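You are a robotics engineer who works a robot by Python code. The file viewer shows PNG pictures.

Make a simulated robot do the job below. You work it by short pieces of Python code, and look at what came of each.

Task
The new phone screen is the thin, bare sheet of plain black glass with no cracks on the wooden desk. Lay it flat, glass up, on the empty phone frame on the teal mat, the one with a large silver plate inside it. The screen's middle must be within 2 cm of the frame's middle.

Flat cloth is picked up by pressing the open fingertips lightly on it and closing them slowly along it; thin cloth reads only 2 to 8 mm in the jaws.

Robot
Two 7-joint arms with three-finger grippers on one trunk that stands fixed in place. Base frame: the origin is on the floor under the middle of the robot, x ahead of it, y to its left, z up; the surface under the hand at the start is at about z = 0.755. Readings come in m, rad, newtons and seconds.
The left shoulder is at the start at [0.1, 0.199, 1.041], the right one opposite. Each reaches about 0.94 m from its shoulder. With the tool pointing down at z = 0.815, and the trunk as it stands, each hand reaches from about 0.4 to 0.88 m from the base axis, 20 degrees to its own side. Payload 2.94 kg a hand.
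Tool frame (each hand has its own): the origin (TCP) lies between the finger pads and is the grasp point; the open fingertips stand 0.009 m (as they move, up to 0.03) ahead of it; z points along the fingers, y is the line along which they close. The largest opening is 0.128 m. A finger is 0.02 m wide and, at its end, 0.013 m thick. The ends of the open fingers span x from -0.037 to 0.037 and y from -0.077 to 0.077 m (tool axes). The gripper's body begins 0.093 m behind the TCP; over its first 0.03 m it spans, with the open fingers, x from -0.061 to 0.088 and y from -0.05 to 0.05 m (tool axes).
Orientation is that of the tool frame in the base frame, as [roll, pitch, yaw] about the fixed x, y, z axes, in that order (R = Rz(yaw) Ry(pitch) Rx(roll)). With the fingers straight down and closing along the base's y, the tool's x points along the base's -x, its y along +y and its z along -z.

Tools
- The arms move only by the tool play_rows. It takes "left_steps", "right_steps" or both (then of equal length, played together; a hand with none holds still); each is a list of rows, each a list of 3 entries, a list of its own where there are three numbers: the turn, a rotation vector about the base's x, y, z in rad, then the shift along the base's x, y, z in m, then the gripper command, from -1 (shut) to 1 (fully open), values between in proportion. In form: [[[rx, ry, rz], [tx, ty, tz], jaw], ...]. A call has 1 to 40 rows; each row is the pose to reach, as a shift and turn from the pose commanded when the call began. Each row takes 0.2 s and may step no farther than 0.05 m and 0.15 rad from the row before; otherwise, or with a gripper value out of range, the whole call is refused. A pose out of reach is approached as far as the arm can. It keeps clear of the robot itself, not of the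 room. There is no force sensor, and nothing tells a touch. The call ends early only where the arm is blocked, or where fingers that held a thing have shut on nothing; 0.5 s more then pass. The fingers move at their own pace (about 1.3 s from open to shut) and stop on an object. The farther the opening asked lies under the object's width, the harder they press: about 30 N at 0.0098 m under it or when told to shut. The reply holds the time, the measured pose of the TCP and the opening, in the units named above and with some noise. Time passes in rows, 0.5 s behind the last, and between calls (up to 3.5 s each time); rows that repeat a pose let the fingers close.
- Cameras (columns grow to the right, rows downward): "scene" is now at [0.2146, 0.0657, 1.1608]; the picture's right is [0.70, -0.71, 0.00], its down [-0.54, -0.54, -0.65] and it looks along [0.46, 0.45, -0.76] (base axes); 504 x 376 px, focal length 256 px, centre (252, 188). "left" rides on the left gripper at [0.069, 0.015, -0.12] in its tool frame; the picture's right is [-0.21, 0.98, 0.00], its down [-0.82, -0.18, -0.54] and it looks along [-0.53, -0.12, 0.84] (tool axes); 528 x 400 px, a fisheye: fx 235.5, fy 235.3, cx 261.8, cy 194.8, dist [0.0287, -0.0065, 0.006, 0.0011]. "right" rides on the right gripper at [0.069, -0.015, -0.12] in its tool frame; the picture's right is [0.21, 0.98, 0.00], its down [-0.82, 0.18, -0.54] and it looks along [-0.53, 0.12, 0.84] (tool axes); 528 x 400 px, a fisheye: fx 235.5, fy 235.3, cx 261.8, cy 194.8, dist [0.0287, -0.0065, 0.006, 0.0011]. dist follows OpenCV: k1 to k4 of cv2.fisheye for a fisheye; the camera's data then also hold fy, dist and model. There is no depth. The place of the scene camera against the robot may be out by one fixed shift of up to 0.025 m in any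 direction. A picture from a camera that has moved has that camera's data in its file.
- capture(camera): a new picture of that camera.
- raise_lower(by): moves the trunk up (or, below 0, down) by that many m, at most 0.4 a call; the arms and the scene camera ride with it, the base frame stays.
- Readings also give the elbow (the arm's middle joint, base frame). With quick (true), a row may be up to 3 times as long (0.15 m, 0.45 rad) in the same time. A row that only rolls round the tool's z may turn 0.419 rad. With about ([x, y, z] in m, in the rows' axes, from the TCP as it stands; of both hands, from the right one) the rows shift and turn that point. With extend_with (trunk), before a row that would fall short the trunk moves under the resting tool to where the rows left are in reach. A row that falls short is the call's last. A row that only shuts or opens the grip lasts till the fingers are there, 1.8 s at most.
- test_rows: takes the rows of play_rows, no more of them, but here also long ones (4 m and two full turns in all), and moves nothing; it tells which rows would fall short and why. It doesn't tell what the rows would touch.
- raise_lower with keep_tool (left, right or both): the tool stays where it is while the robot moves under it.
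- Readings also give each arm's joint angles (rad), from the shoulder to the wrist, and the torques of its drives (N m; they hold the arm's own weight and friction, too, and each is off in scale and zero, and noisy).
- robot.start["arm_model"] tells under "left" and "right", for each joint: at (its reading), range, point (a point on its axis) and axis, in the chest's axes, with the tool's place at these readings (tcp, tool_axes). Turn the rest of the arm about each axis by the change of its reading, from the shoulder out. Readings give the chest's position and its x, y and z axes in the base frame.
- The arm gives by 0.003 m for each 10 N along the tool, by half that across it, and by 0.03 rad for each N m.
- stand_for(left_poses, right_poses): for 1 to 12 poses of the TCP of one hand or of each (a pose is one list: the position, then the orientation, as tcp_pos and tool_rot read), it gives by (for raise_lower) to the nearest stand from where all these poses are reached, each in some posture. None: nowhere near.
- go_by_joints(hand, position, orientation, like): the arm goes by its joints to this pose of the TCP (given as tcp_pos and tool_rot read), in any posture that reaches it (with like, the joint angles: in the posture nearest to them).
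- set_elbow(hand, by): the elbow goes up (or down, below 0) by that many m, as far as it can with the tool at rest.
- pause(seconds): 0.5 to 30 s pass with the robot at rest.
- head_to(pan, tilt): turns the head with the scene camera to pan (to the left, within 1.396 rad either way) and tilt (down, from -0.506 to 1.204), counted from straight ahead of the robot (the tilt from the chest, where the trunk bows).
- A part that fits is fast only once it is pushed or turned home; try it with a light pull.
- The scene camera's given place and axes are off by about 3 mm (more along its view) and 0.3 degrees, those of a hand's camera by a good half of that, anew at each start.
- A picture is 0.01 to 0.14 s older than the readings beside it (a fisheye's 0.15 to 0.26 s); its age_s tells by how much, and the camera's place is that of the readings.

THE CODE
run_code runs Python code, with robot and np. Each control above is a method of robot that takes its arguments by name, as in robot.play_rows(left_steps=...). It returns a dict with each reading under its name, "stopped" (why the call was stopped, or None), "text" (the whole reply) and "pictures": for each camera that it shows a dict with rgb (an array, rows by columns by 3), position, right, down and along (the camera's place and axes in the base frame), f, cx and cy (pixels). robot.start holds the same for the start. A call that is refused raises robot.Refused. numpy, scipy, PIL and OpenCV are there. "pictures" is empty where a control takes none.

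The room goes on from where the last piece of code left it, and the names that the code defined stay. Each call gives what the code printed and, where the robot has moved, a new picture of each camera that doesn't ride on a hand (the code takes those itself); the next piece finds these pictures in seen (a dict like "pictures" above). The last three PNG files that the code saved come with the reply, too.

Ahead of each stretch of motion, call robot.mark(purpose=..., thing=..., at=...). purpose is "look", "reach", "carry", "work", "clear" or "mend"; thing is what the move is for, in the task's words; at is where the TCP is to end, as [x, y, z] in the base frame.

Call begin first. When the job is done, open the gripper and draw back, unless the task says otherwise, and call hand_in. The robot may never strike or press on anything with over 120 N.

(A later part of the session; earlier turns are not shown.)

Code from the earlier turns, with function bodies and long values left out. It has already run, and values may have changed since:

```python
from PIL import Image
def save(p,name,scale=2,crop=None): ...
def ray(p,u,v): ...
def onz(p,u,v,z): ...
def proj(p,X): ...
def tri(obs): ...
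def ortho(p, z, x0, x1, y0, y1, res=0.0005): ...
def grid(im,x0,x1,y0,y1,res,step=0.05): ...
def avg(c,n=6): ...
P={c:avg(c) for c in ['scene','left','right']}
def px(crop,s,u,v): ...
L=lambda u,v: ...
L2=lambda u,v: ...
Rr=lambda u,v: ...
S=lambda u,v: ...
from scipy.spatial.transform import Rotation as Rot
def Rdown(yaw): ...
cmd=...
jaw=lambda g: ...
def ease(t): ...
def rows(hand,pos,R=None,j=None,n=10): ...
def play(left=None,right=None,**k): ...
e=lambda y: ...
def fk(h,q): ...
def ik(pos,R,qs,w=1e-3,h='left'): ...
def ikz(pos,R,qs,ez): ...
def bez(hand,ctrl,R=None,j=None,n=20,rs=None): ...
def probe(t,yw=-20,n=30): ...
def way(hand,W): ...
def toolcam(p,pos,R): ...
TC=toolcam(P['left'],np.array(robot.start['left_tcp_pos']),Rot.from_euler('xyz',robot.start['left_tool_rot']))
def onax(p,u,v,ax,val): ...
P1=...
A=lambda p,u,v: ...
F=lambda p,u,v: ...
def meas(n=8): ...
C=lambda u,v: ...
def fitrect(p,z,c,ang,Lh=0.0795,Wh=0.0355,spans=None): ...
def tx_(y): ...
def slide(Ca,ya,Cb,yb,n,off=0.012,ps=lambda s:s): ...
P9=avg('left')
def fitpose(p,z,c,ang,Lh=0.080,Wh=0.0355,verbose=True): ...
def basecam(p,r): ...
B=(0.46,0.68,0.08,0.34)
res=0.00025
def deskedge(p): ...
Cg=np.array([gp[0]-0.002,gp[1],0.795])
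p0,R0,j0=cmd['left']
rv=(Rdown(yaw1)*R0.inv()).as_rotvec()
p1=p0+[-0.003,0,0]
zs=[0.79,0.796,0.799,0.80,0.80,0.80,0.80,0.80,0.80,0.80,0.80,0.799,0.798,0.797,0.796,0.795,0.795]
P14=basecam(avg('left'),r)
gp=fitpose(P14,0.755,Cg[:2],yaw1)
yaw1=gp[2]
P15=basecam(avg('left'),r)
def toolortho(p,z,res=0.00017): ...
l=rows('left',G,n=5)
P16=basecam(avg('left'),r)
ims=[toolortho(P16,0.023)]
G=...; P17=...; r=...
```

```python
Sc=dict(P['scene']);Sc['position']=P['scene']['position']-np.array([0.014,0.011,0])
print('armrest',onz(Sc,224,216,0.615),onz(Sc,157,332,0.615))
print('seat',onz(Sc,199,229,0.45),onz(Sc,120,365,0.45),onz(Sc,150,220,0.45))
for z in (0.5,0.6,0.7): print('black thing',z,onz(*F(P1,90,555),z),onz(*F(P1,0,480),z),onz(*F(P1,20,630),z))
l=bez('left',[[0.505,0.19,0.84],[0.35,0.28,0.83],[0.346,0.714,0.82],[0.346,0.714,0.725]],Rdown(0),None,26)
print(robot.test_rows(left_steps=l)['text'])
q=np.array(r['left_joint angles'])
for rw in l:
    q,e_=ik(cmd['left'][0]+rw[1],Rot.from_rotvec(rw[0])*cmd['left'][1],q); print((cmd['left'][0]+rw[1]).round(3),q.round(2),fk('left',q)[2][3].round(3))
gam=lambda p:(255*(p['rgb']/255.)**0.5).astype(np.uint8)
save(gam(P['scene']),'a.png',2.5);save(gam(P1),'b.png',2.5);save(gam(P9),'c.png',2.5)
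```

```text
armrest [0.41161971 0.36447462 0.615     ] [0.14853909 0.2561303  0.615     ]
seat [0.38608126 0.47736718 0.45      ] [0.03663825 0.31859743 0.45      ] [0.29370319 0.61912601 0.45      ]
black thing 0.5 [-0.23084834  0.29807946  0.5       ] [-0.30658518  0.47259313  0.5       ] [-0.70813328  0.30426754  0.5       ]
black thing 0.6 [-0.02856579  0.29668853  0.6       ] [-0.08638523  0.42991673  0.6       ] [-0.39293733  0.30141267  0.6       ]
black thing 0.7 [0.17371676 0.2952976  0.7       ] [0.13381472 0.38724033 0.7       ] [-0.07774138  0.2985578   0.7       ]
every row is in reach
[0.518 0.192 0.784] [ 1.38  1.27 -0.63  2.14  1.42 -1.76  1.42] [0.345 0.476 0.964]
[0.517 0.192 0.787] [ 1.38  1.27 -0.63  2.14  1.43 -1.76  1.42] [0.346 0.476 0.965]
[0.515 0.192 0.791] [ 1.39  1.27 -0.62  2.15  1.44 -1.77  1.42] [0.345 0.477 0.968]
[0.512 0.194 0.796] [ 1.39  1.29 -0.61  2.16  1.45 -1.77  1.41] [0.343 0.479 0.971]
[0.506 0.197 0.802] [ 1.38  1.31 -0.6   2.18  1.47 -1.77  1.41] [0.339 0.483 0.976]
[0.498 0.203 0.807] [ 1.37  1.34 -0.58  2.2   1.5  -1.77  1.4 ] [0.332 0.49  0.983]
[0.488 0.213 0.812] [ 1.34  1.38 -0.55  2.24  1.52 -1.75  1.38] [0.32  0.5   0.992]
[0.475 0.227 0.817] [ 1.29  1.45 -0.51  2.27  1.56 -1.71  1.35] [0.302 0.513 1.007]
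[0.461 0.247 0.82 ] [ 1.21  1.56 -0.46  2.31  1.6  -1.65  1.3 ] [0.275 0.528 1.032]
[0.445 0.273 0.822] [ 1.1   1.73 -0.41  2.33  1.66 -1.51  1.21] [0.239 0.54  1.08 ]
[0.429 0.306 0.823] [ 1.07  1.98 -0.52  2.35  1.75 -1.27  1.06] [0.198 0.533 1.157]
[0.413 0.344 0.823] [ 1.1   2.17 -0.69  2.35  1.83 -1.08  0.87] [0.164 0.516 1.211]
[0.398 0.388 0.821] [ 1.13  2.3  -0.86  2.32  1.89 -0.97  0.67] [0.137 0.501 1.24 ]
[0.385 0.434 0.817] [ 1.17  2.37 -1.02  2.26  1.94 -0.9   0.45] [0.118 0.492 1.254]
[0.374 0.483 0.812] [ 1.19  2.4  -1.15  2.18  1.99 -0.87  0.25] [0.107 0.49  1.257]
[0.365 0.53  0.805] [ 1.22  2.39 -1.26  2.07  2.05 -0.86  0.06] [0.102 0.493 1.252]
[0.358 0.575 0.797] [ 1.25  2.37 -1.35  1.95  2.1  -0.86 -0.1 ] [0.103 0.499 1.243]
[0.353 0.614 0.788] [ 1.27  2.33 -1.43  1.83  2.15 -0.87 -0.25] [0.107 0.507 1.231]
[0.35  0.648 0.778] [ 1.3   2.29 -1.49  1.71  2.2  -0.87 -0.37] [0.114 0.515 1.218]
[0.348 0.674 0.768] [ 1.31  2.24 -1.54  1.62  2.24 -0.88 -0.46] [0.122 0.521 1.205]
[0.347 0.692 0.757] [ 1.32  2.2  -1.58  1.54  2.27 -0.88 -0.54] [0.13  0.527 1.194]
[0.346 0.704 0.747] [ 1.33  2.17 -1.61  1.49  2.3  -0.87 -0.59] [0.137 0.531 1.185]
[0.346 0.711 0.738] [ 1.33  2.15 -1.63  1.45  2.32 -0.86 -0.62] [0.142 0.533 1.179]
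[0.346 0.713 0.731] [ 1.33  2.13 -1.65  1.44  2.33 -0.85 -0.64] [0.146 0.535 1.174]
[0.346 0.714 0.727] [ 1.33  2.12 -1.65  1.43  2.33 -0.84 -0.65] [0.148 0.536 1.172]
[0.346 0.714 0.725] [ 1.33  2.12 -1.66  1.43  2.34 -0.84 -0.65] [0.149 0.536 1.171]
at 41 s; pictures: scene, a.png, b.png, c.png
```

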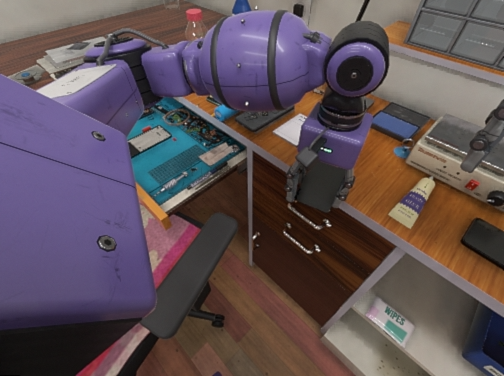

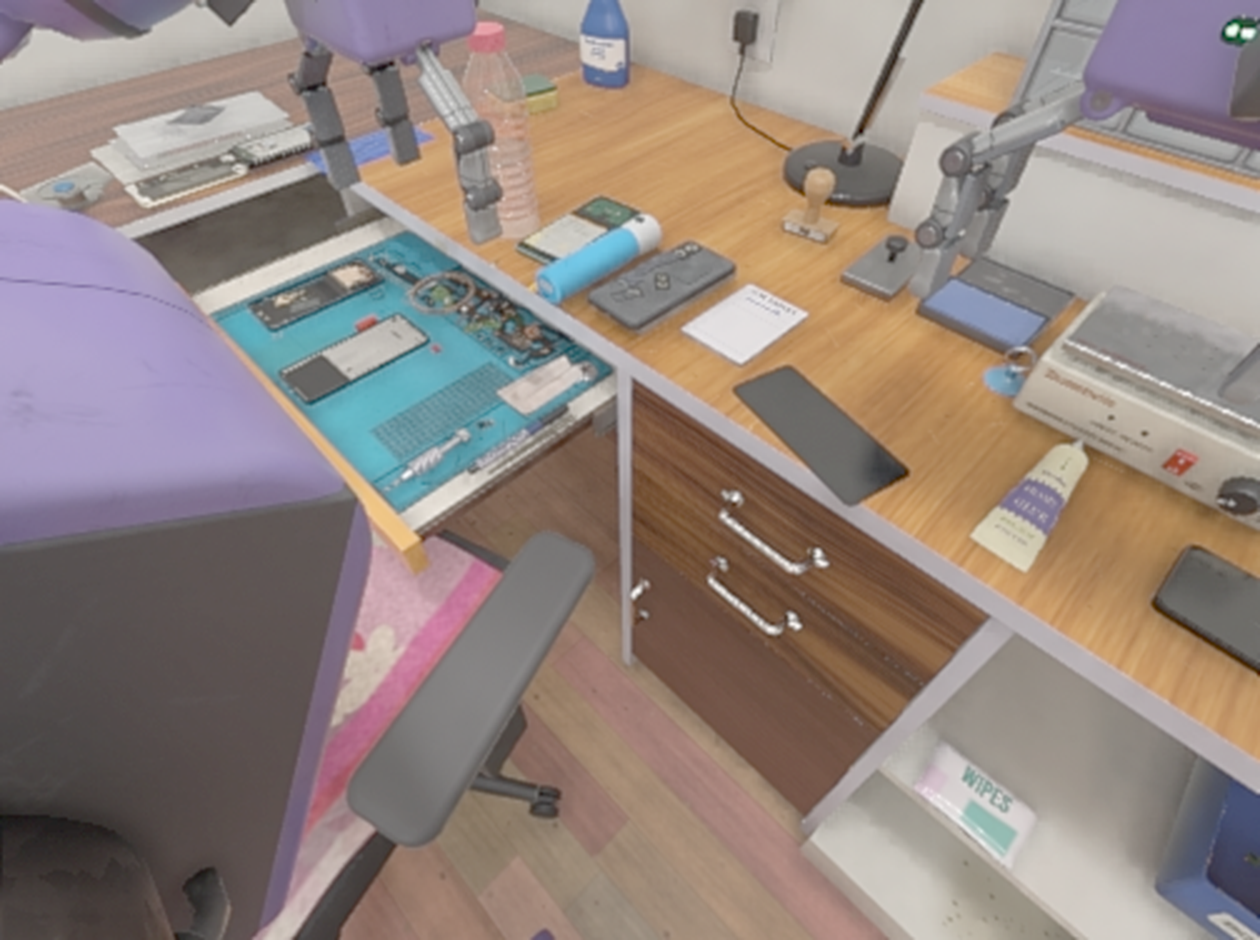

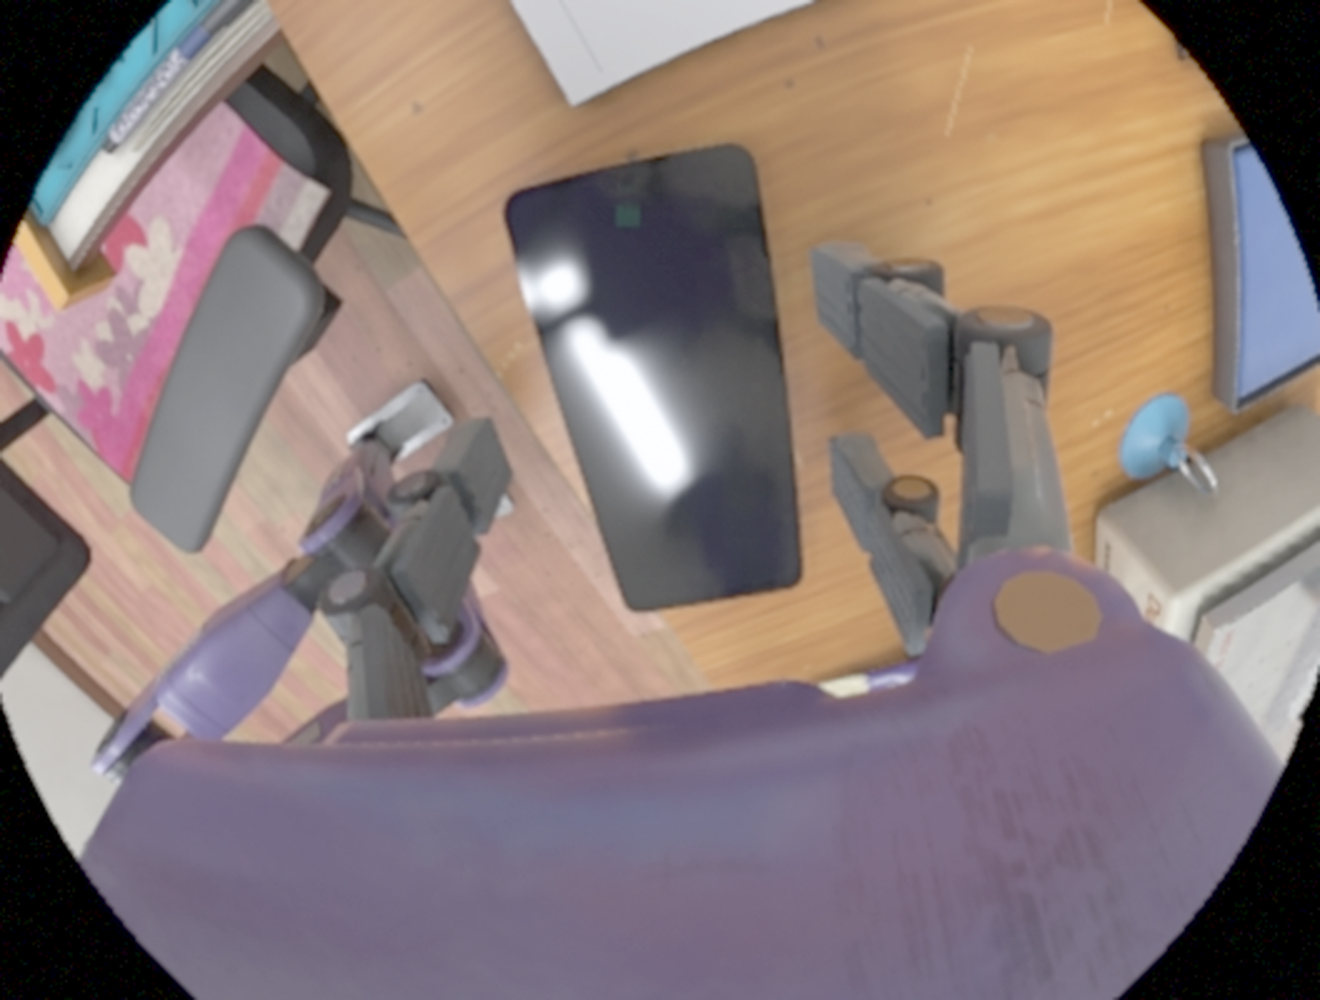

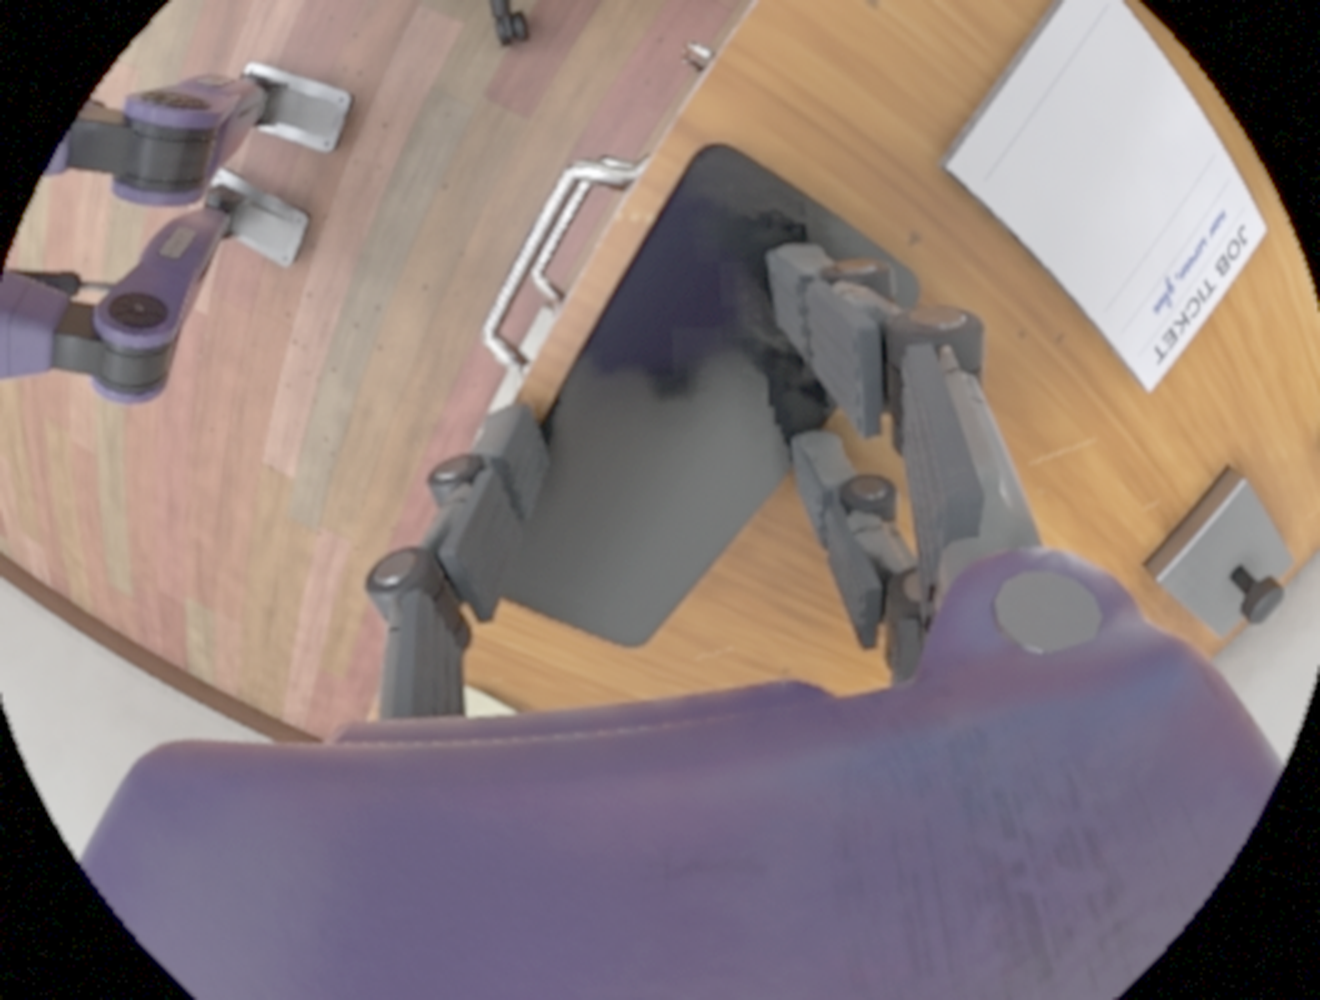

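```python
G=[0.346,0.714,0.725]
l=bez('left',[[0.505,0.19,0.84],[0.35,0.28,0.83],[0.346,0.714,0.82],G],Rdown(0),None,30)
tx=robot.test_rows(left_steps=l)['text'];print(tx)
assert tx.startswith('every')
robot.mark(purpose='carry',thing='new phone screen',at=G)
r=play(l);print(r['left_joint angles'],r['left_elbow'])
P18=basecam(avg('left'),r);save(P18,'a.png',2.5)
B=(0.25,0.53,0.58,0.86);res=0.0003
Image.fromarray(grid(ortho(P18,0.659,*B,res),*B,res)).save('b.png')
S18=avg('scene');save(S18,'c.png',8,(80,90,210,190))
```

```text
every row is in reach
stopped stopped in row 10 (left hand): the held thing left the tool; the commanded pose is now the measured one cmd [0.346 0.714 0.725] meas [0.474, 0.2278, 0.8164] [-3.14, 0.004, -2.906] 0.0656 [14.51, 12.8, 9.73, -0.14, 0.09, -0.11, 0.01]
[1.286, 1.473, -0.515, 2.276, 1.559, -1.693, 1.347] [0.2986, 0.515, 1.0132]
at 43 s; pictures: scene, a.png, b.png, c.png
```

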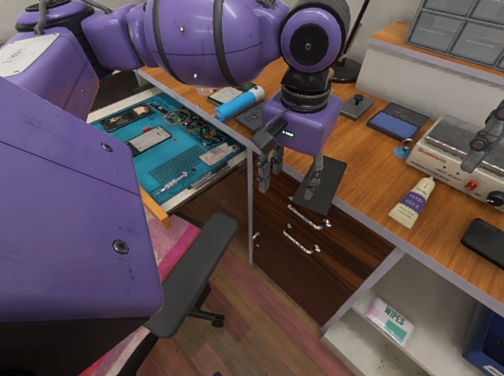

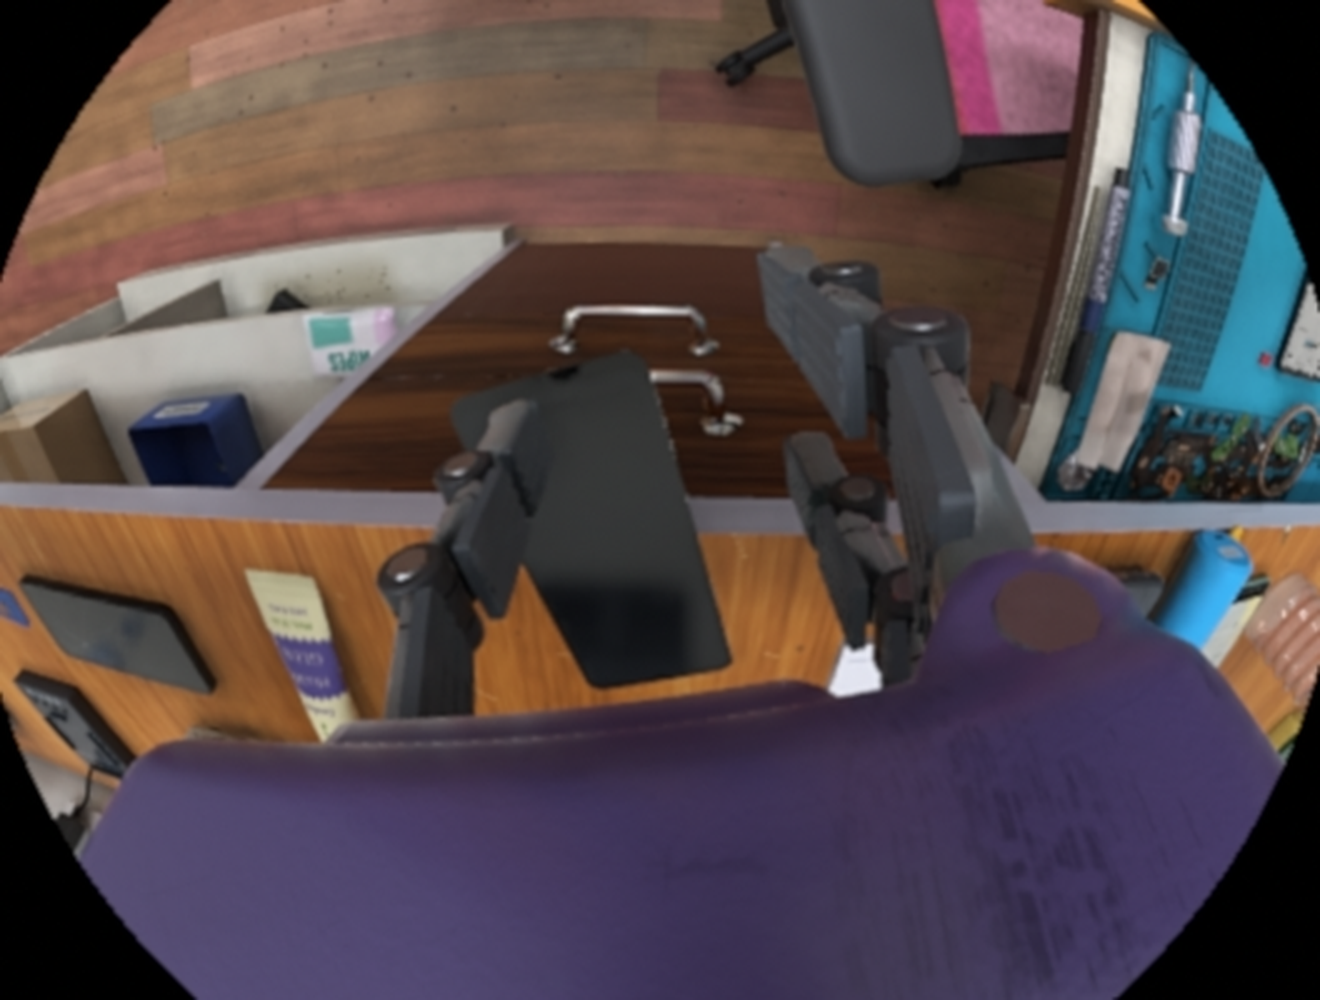

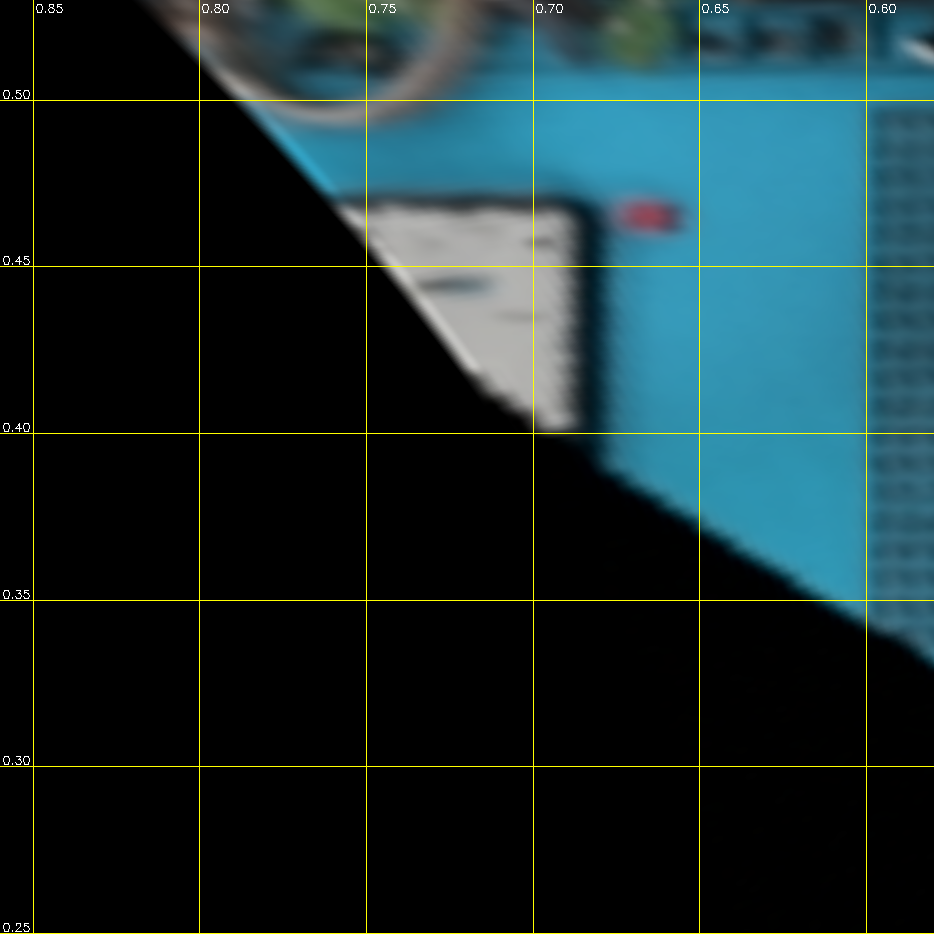

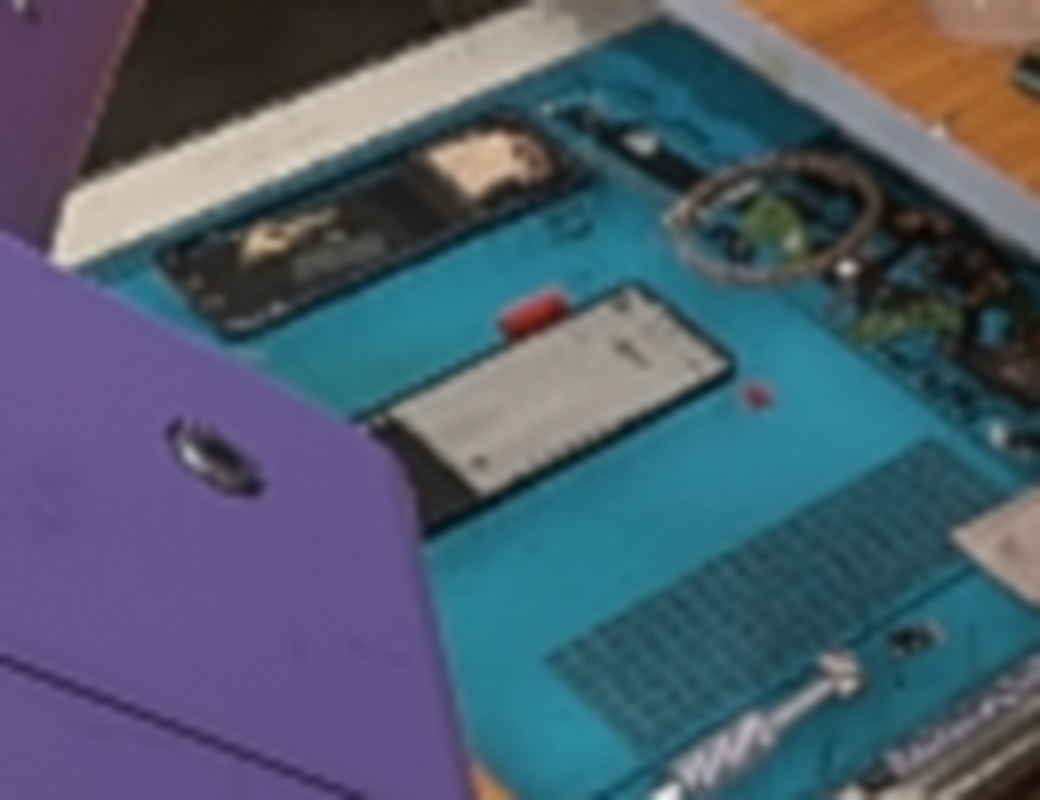

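```python
print(r['text'])
cmd['left']=[np.array(r['left_tcp_pos']),Rot.from_euler('xyz',r['left_tool_rot']),jaw(0.065)]
g3=fitpose(P18,0.755,gp[:2],gp[2])
B=(0.46,0.68,0.12,0.30);res=0.00025
Image.fromarray(np.hstack([grid(ortho(P14,0.755,*B,res),*B,res),grid(ortho(P18,0.755,*B,res),*B,res)])).save('a.png')
d=P17['rgb'].astype(int)-P16['rgb']
save(np.clip(128+3*d,0,255).astype(np.uint8),'b.png',6,(150,80,370,290))
save(np.hstack([gam(P15)[85:220,170:340],gam(P16)[85:220,170:340],gam(P17)[85:220,170:340]]),'c.png',4)
```

```text
clock: 43.4
left_tcp_pos: [0.474, 0.2278, 0.8164]
left_tool_rot: [-3.14, 0.004, -2.906]
left_finger_gap: 0.0656
left_joint angles: [1.286, 1.473, -0.515, 2.276, 1.559, -1.693, 1.347]
left_joint torques: [14.51, 12.8, 9.73, -0.14, 0.09, -0.11, 0.01]
left_elbow: [0.2986, 0.515, 1.0132]
right_tcp_pos: [0.5383, -0.0402, 0.9685]
right_tool_rot: [3.14, 0.001, -3.141]
right_finger_gap: 0.128
right_joint angles: [2.173, 1.042, -1.026, 1.904, -1.347, 1.838, -1.742]
right_joint torques: [21.23, 7.45, 10.88, -3.06, 0.13, -0.42, 0.03]
right_elbow: [0.4524, -0.354, 1.1106]
left joints allow a turn about the tool's z of: [4.363, -1.571]
trunk travel left (down, up): [-0.255, 0.293]
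chest position: [0.0819, 0.0015, 1.0542]
chest axes: [[0.8012, -0.0002, -0.5984], [0.0002, 1.0, -0.0001], [0.5984, 0.0, 0.8012]]
head pan, tilt: [0.782, 0.869]
stopped in row 10 (left hand): the held thing left the tool; the commanded pose is now the measured one
glass [0.556  0.2114] 16.21 [(25, -0.0), (13, 0.0005), (14, 0.0004)]
at 43 s; pictures: a.png, b.png
```

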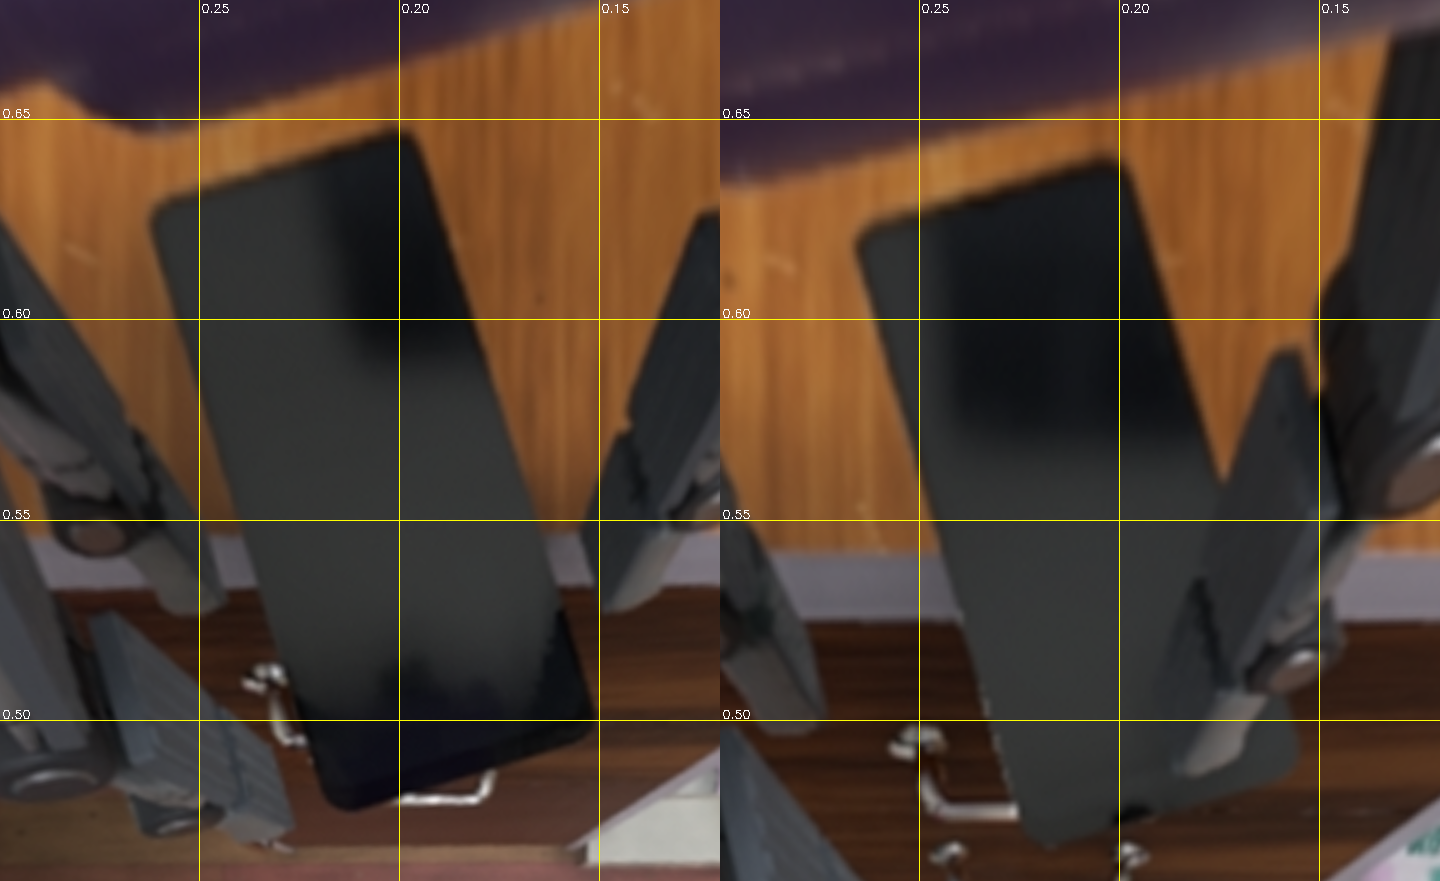

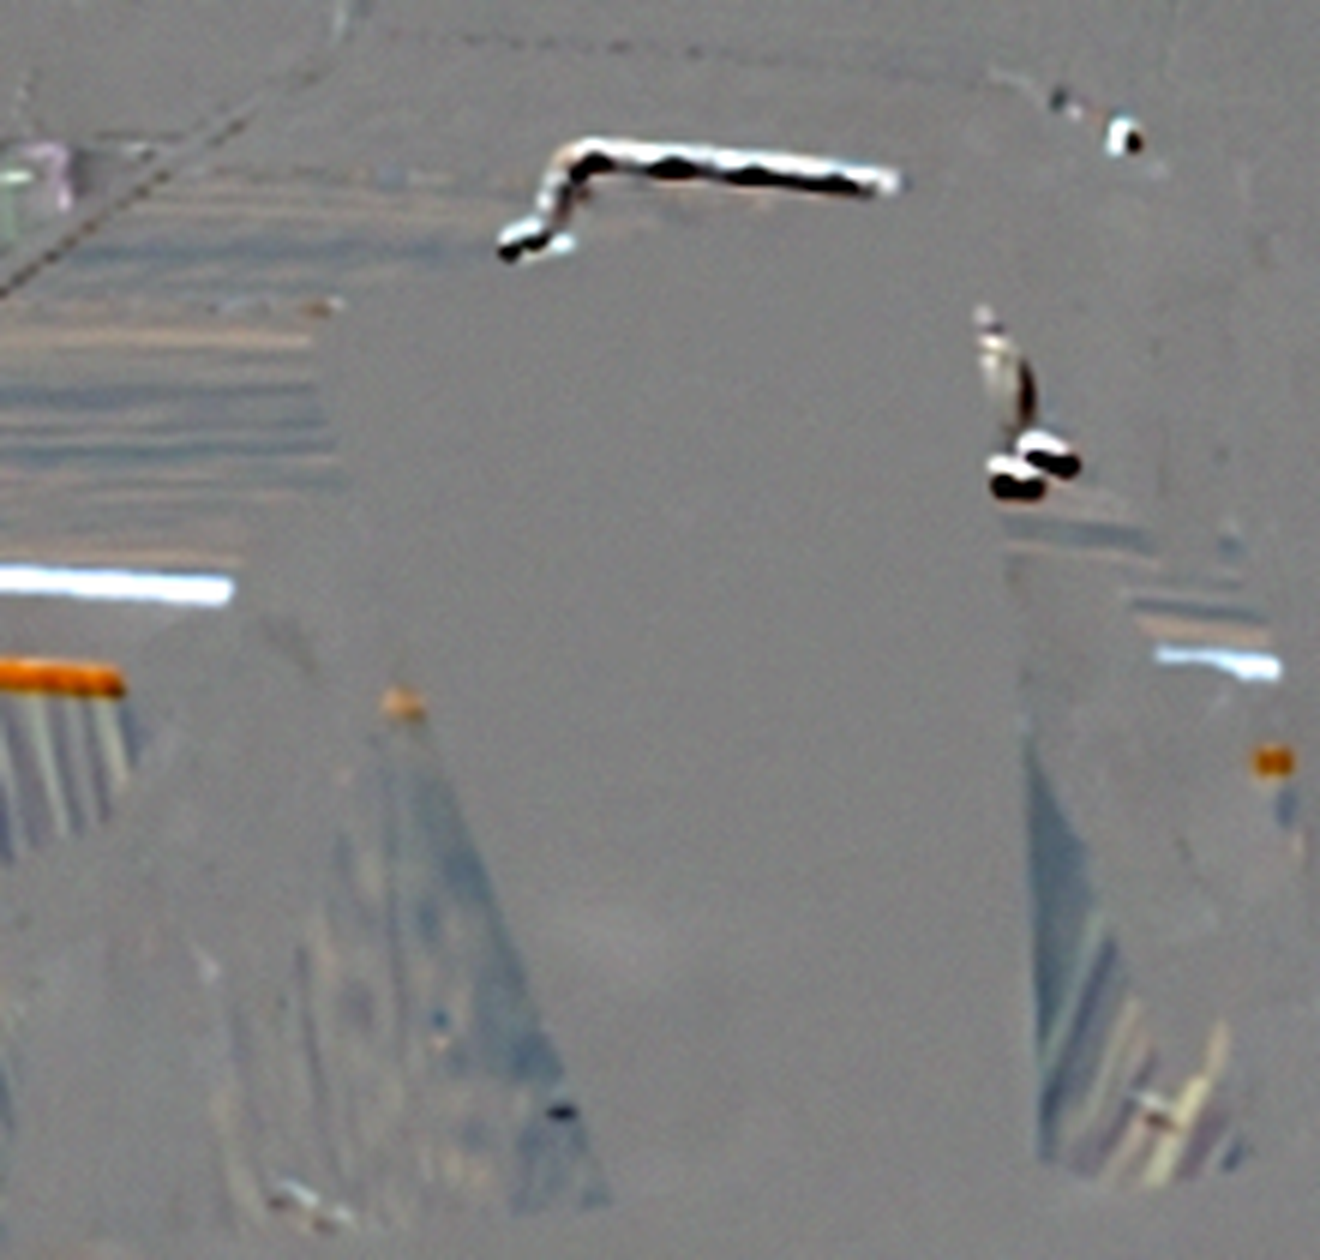

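```python
yaw1=np.radians(16.4)
G=np.array([0.5583,0.206,0.795])+0.044*tx_(yaw1)
robot.mark(purpose='mend',thing='new phone screen',at=G.tolist())
l=rows('left',G,Rdown(yaw1),None,7)
for rw in l: rw[2]=jaw(0.083)
r=play(l)
P19=basecam(avg('left'),r)
gp=fitpose(P19,0.755,(0.5583,0.206),yaw1)
Image.fromarray(np.hstack([grid(ortho(P14,0.755,*B,res),*B,res),grid(ortho(P19,0.755,*B,res),*B,res)])).save('a.png')
save(gam(P19),'b.png',5,(150,80,370,290))
```

```text
stopped None cmd [0.5161 0.1936 0.795 ] meas [0.5162, 0.1943, 0.7954] [3.141, -0.005, -2.855] 0.0824 [17.22, 12.21, 10.3, 1.19, 0.07, -0.15, -0.06]
glass [0.5601 0.2065] 16.64 [(25, 0.0001), (11, 0.0017), (16, 0.0003), (9, 0.0007)]
at 45 s; pictures: scene, a.png, b.png
```

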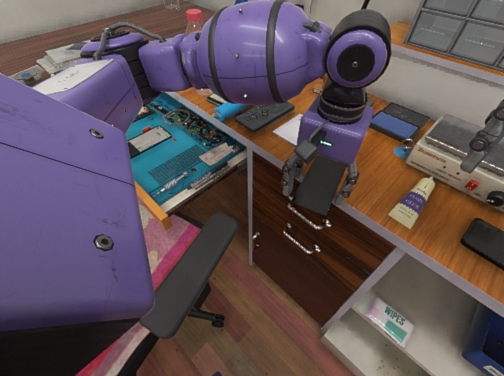

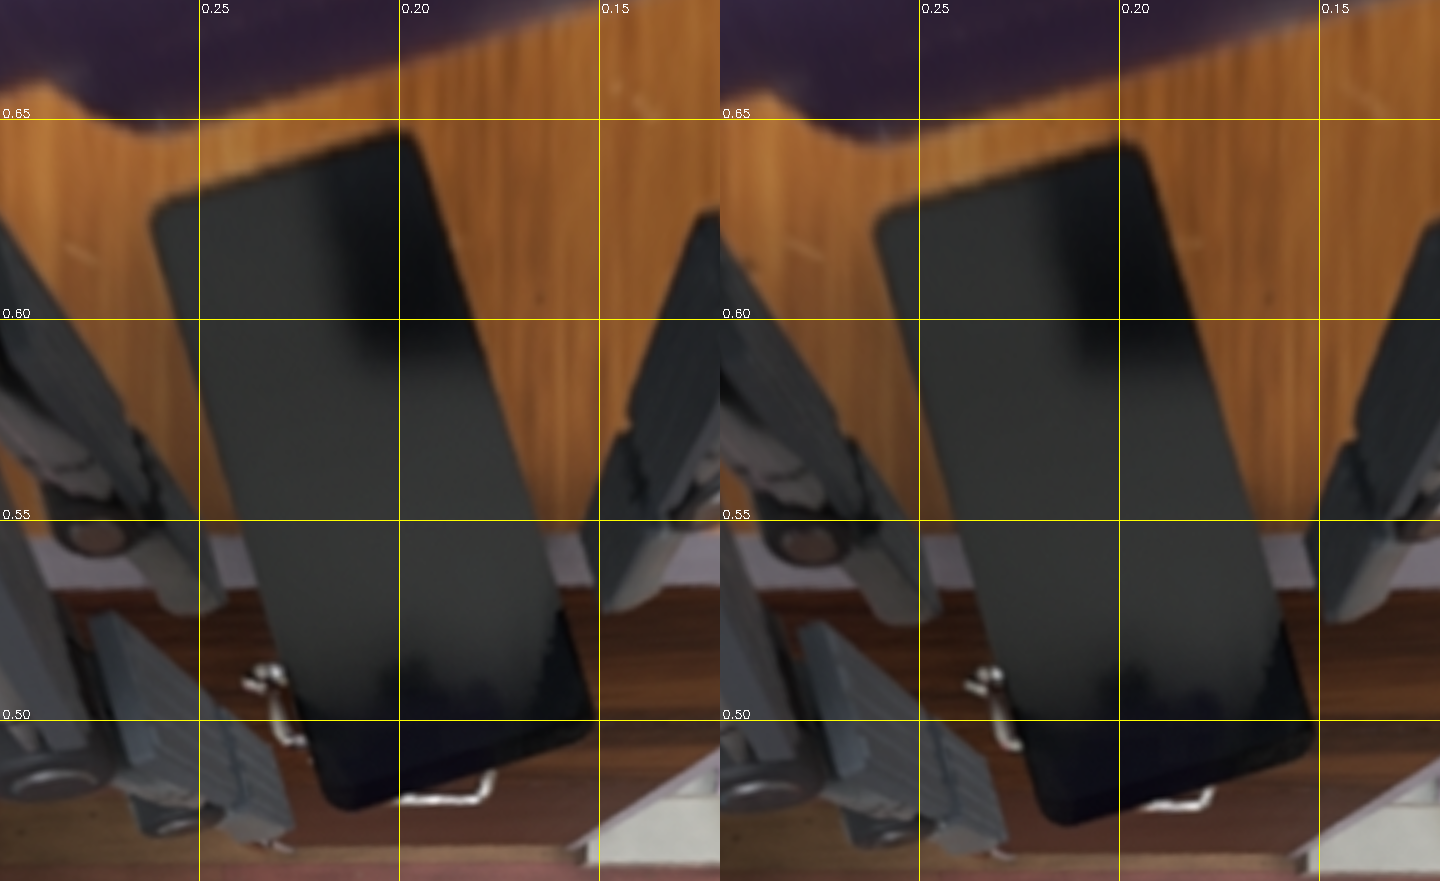

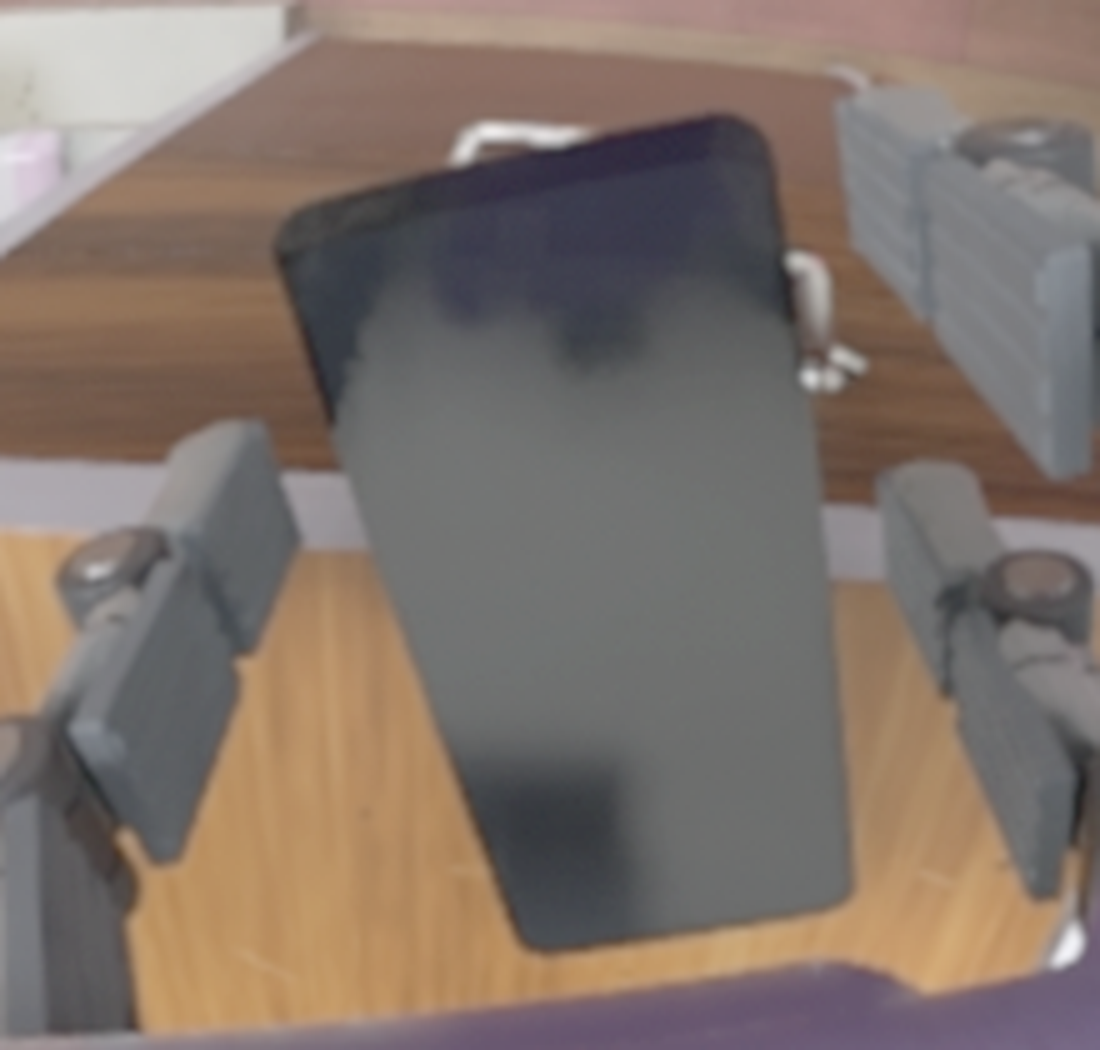

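```python
yaw1=gp[2]
G=np.array([0.5183,0.1932,0.7728])
robot.mark(purpose='mend',thing='new phone screen',at=G.tolist())
r=play(rows('left',G,Rdown(yaw1),None,6))
assert abs(r['left_tcp_pos'][2]-G[2])<0.002
l=rows('left',G+[0,0,0.0003],n=5)
for rw,g in zip(l,[0.078,0.074,0.070,0.066,0.066]): rw[2]=jaw(g)
r=play(l)
P20=basecam(avg('left'),r)
ims=[toolortho(P20,0.018)]
if r['left_finger_gap']>0.069:
    G=np.array([0.538,0.196,0.803])
    robot.mark(purpose='carry',thing='new phone screen',at=G.tolist())
    r=play(bez('left',[[0.5183,0.1932,0.792],[0.522,0.194,0.797],G],n=9))
    P21=basecam(avg('left'),r); ims.append(toolortho(P21,0.018))
    save(np.clip(128+3*(P21['rgb'].astype(int)-P20['rgb']),0,255).astype(np.uint8),'b.png',4,(150,80,370,290))
Image.fromarray(np.hstack(ims)).save('a.png')
save(avg('scene'),'c.png',8,(270,120,390,230))
```

```text
stopped None cmd [0.5183 0.1932 0.7728] meas [0.518, 0.1947, 0.7737] [3.141, -0.005, -2.855] 0.0824 [17.41, 11.73, 10.33, 0.93, 0.07, -0.02, -0.07]
stopped None cmd [0.5183 0.1932 0.7731] meas [0.5194, 0.1942, 0.7738] [3.141, -0.005, -2.855] 0.071 [17.59, 12.17, 10.02, 1.03, 0.15, -0.05, -0.09]
stopped None cmd [0.538 0.196 0.803] meas [0.5391, 0.1969, 0.8023] [3.136, -0.002, -2.855] 0.071 [19.01, 11.86, 10.04, 1.18, 0.07, -0.15, 0.02]
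at 51 s; pictures: scene, b.png, a.png, c.png
```

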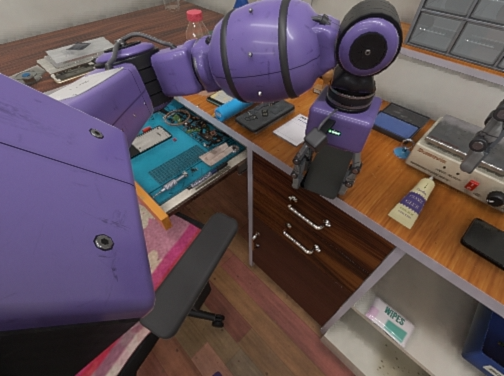

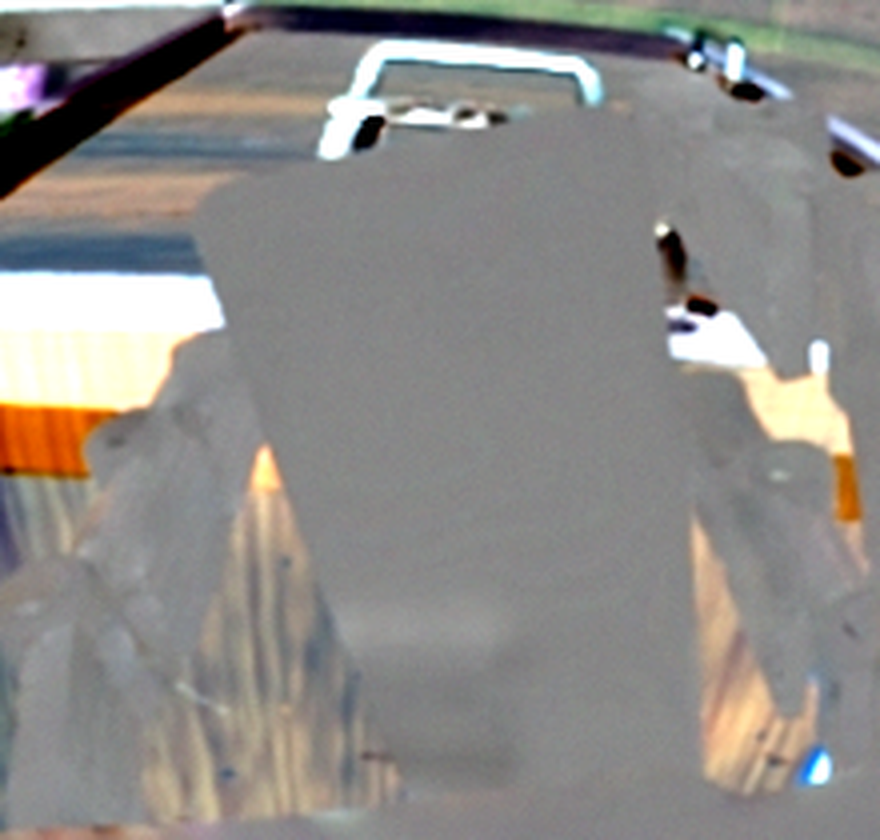

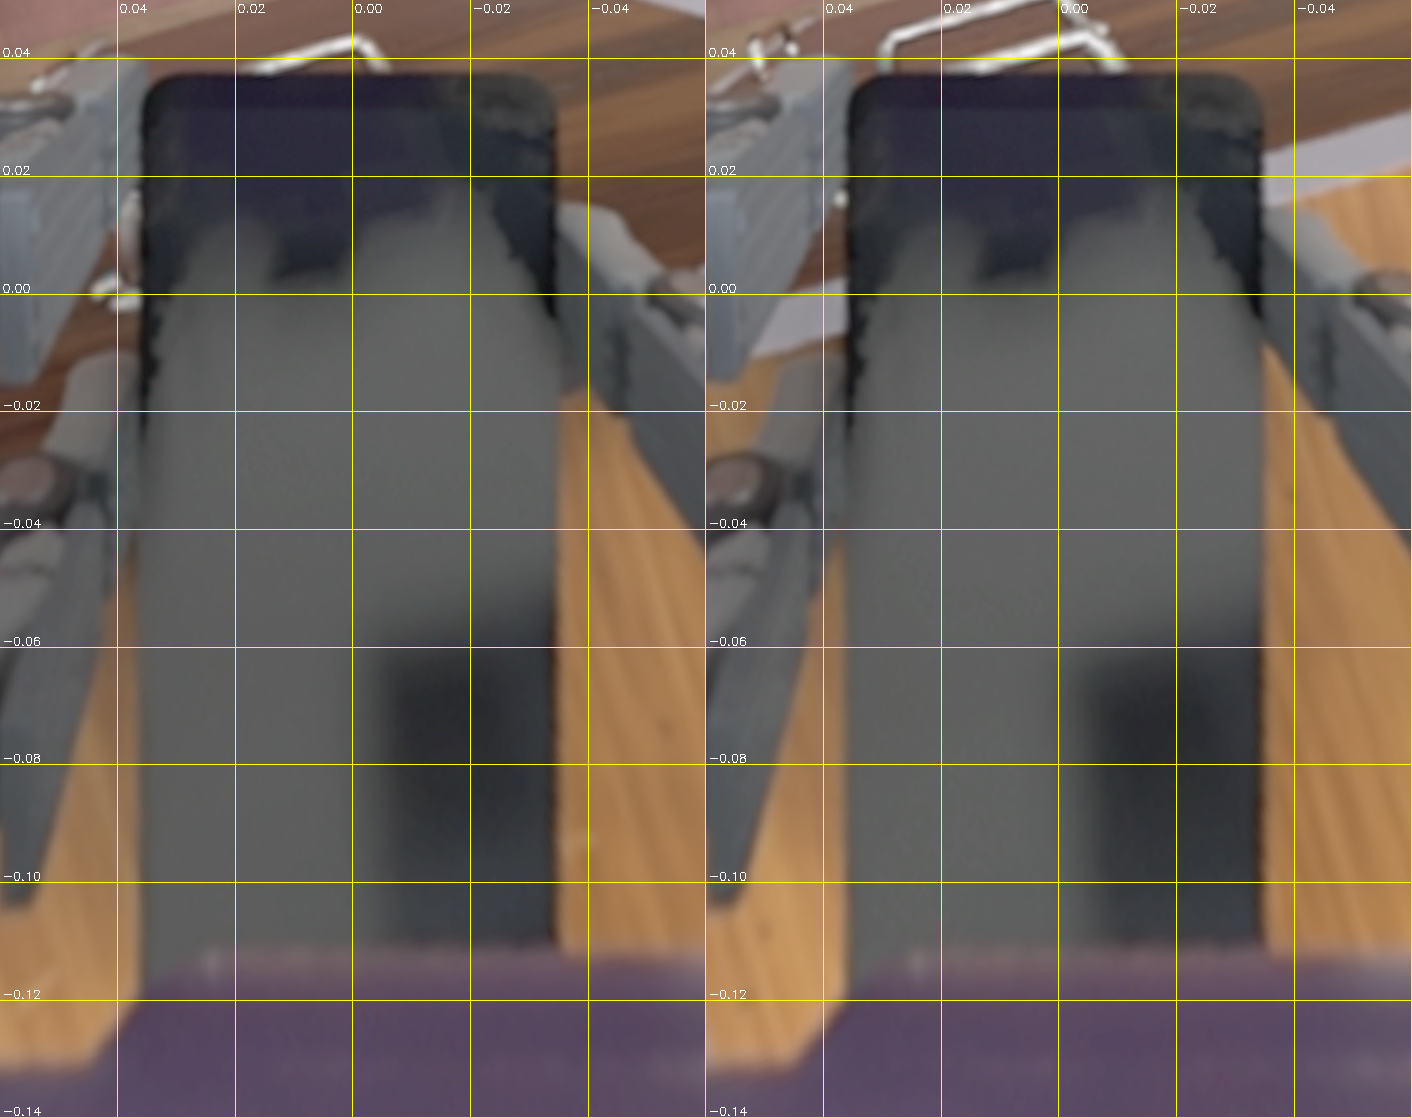

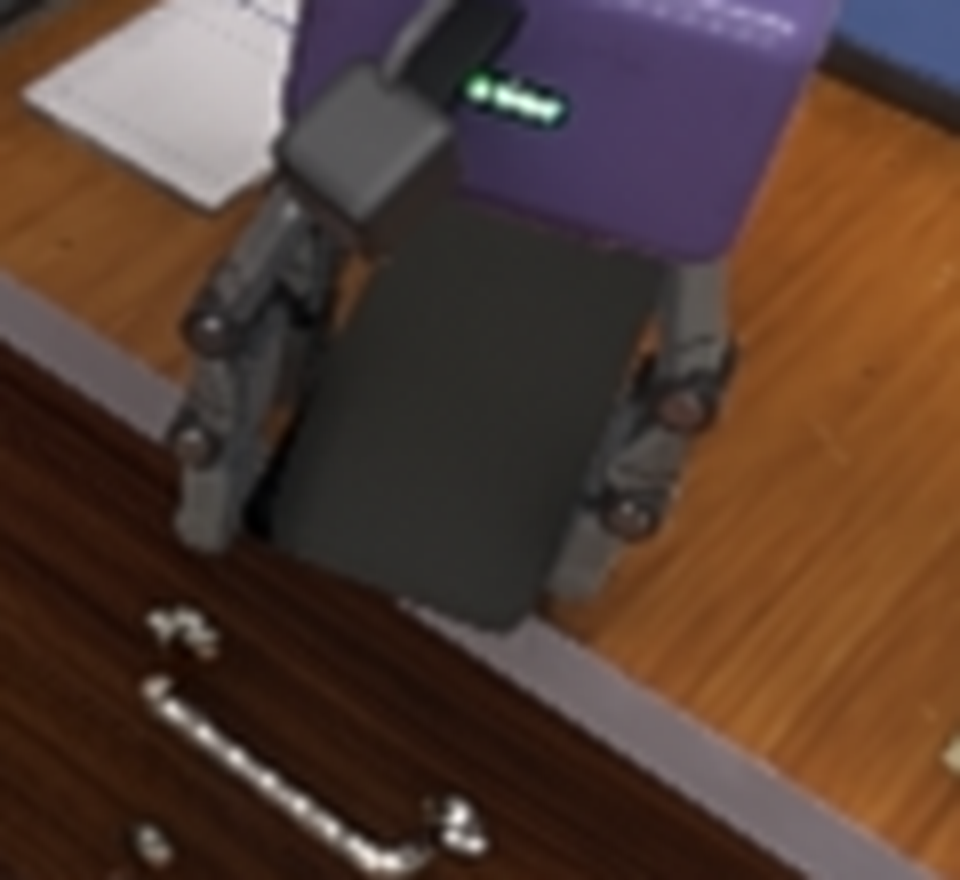

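```python
from scipy.interpolate import CubicSpline
def spl(W,R,n):
    p0,R0,j=cmd['left']; W=np.array([p0]+W); d=np.r_[0,np.cumsum(np.linalg.norm(np.diff(W,axis=0),axis=1))]
    cs=CubicSpline(d/d[-1],W,bc_type='natural'); rv=(R*R0.inv()).as_rotvec()
    return [[(rv*ease(i/n)).tolist(),(cs(ease(i/n))-p0).tolist(),j] for i in range(1,n+1)]
G=[0.35,0.714,0.722]
l=spl([[0.535,0.33,0.82],[0.512,0.45,0.835],[0.43,0.56,0.828],[0.365,0.67,0.78],G],Rdown(0),28)
print(np.round([cmd['left'][0]+rw[1] for rw in l],3)[::2])
tx=robot.test_rows(left_steps=l)['text'];print(tx)
assert tx.startswith('every')
robot.mark(purpose='carry',thing='new phone screen',at=G)
r=play(l);print(r['left_joint angles'],r['left_elbow'])
P22=basecam(avg('left'),r);save(P22,'a.png',2.5)
B=(0.25,0.53,0.58,0.86);res=0.0003
Image.fromarray(grid(ortho(P22,0.659,*B,res),*B,res)).save('b.png')
S22=avg('scene');save(S22,'c.png',8,(80,90,210,190))
```

```text
[[0.538 0.198 0.803]
 [0.538 0.215 0.805]
 [0.538 0.246 0.809]
 [0.537 0.29  0.815]
 [0.534 0.343 0.822]
 [0.527 0.402 0.83 ]
 [0.507 0.461 0.836]
 [0.469 0.513 0.835]
 [0.428 0.563 0.827]
 [0.394 0.613 0.814]
 [0.371 0.655 0.792]
 [0.359 0.685 0.764]
 [0.353 0.703 0.738]
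 [0.35  0.713 0.724]]
every row is in reach
stopped None cmd [0.35  0.714 0.722] meas [0.351, 0.7163, 0.7217] [-3.14, 0.002, -3.141] 0.071 [4.81, 25.05, 5.15, -7.28, -0.04, -0.14, 0.0]
[1.094, 2.1, -1.482, 1.405, 2.431, -0.815, -0.696] [0.1649, 0.5329, 1.1728]
at 57 s; pictures: scene, a.png, b.png, c.png
```

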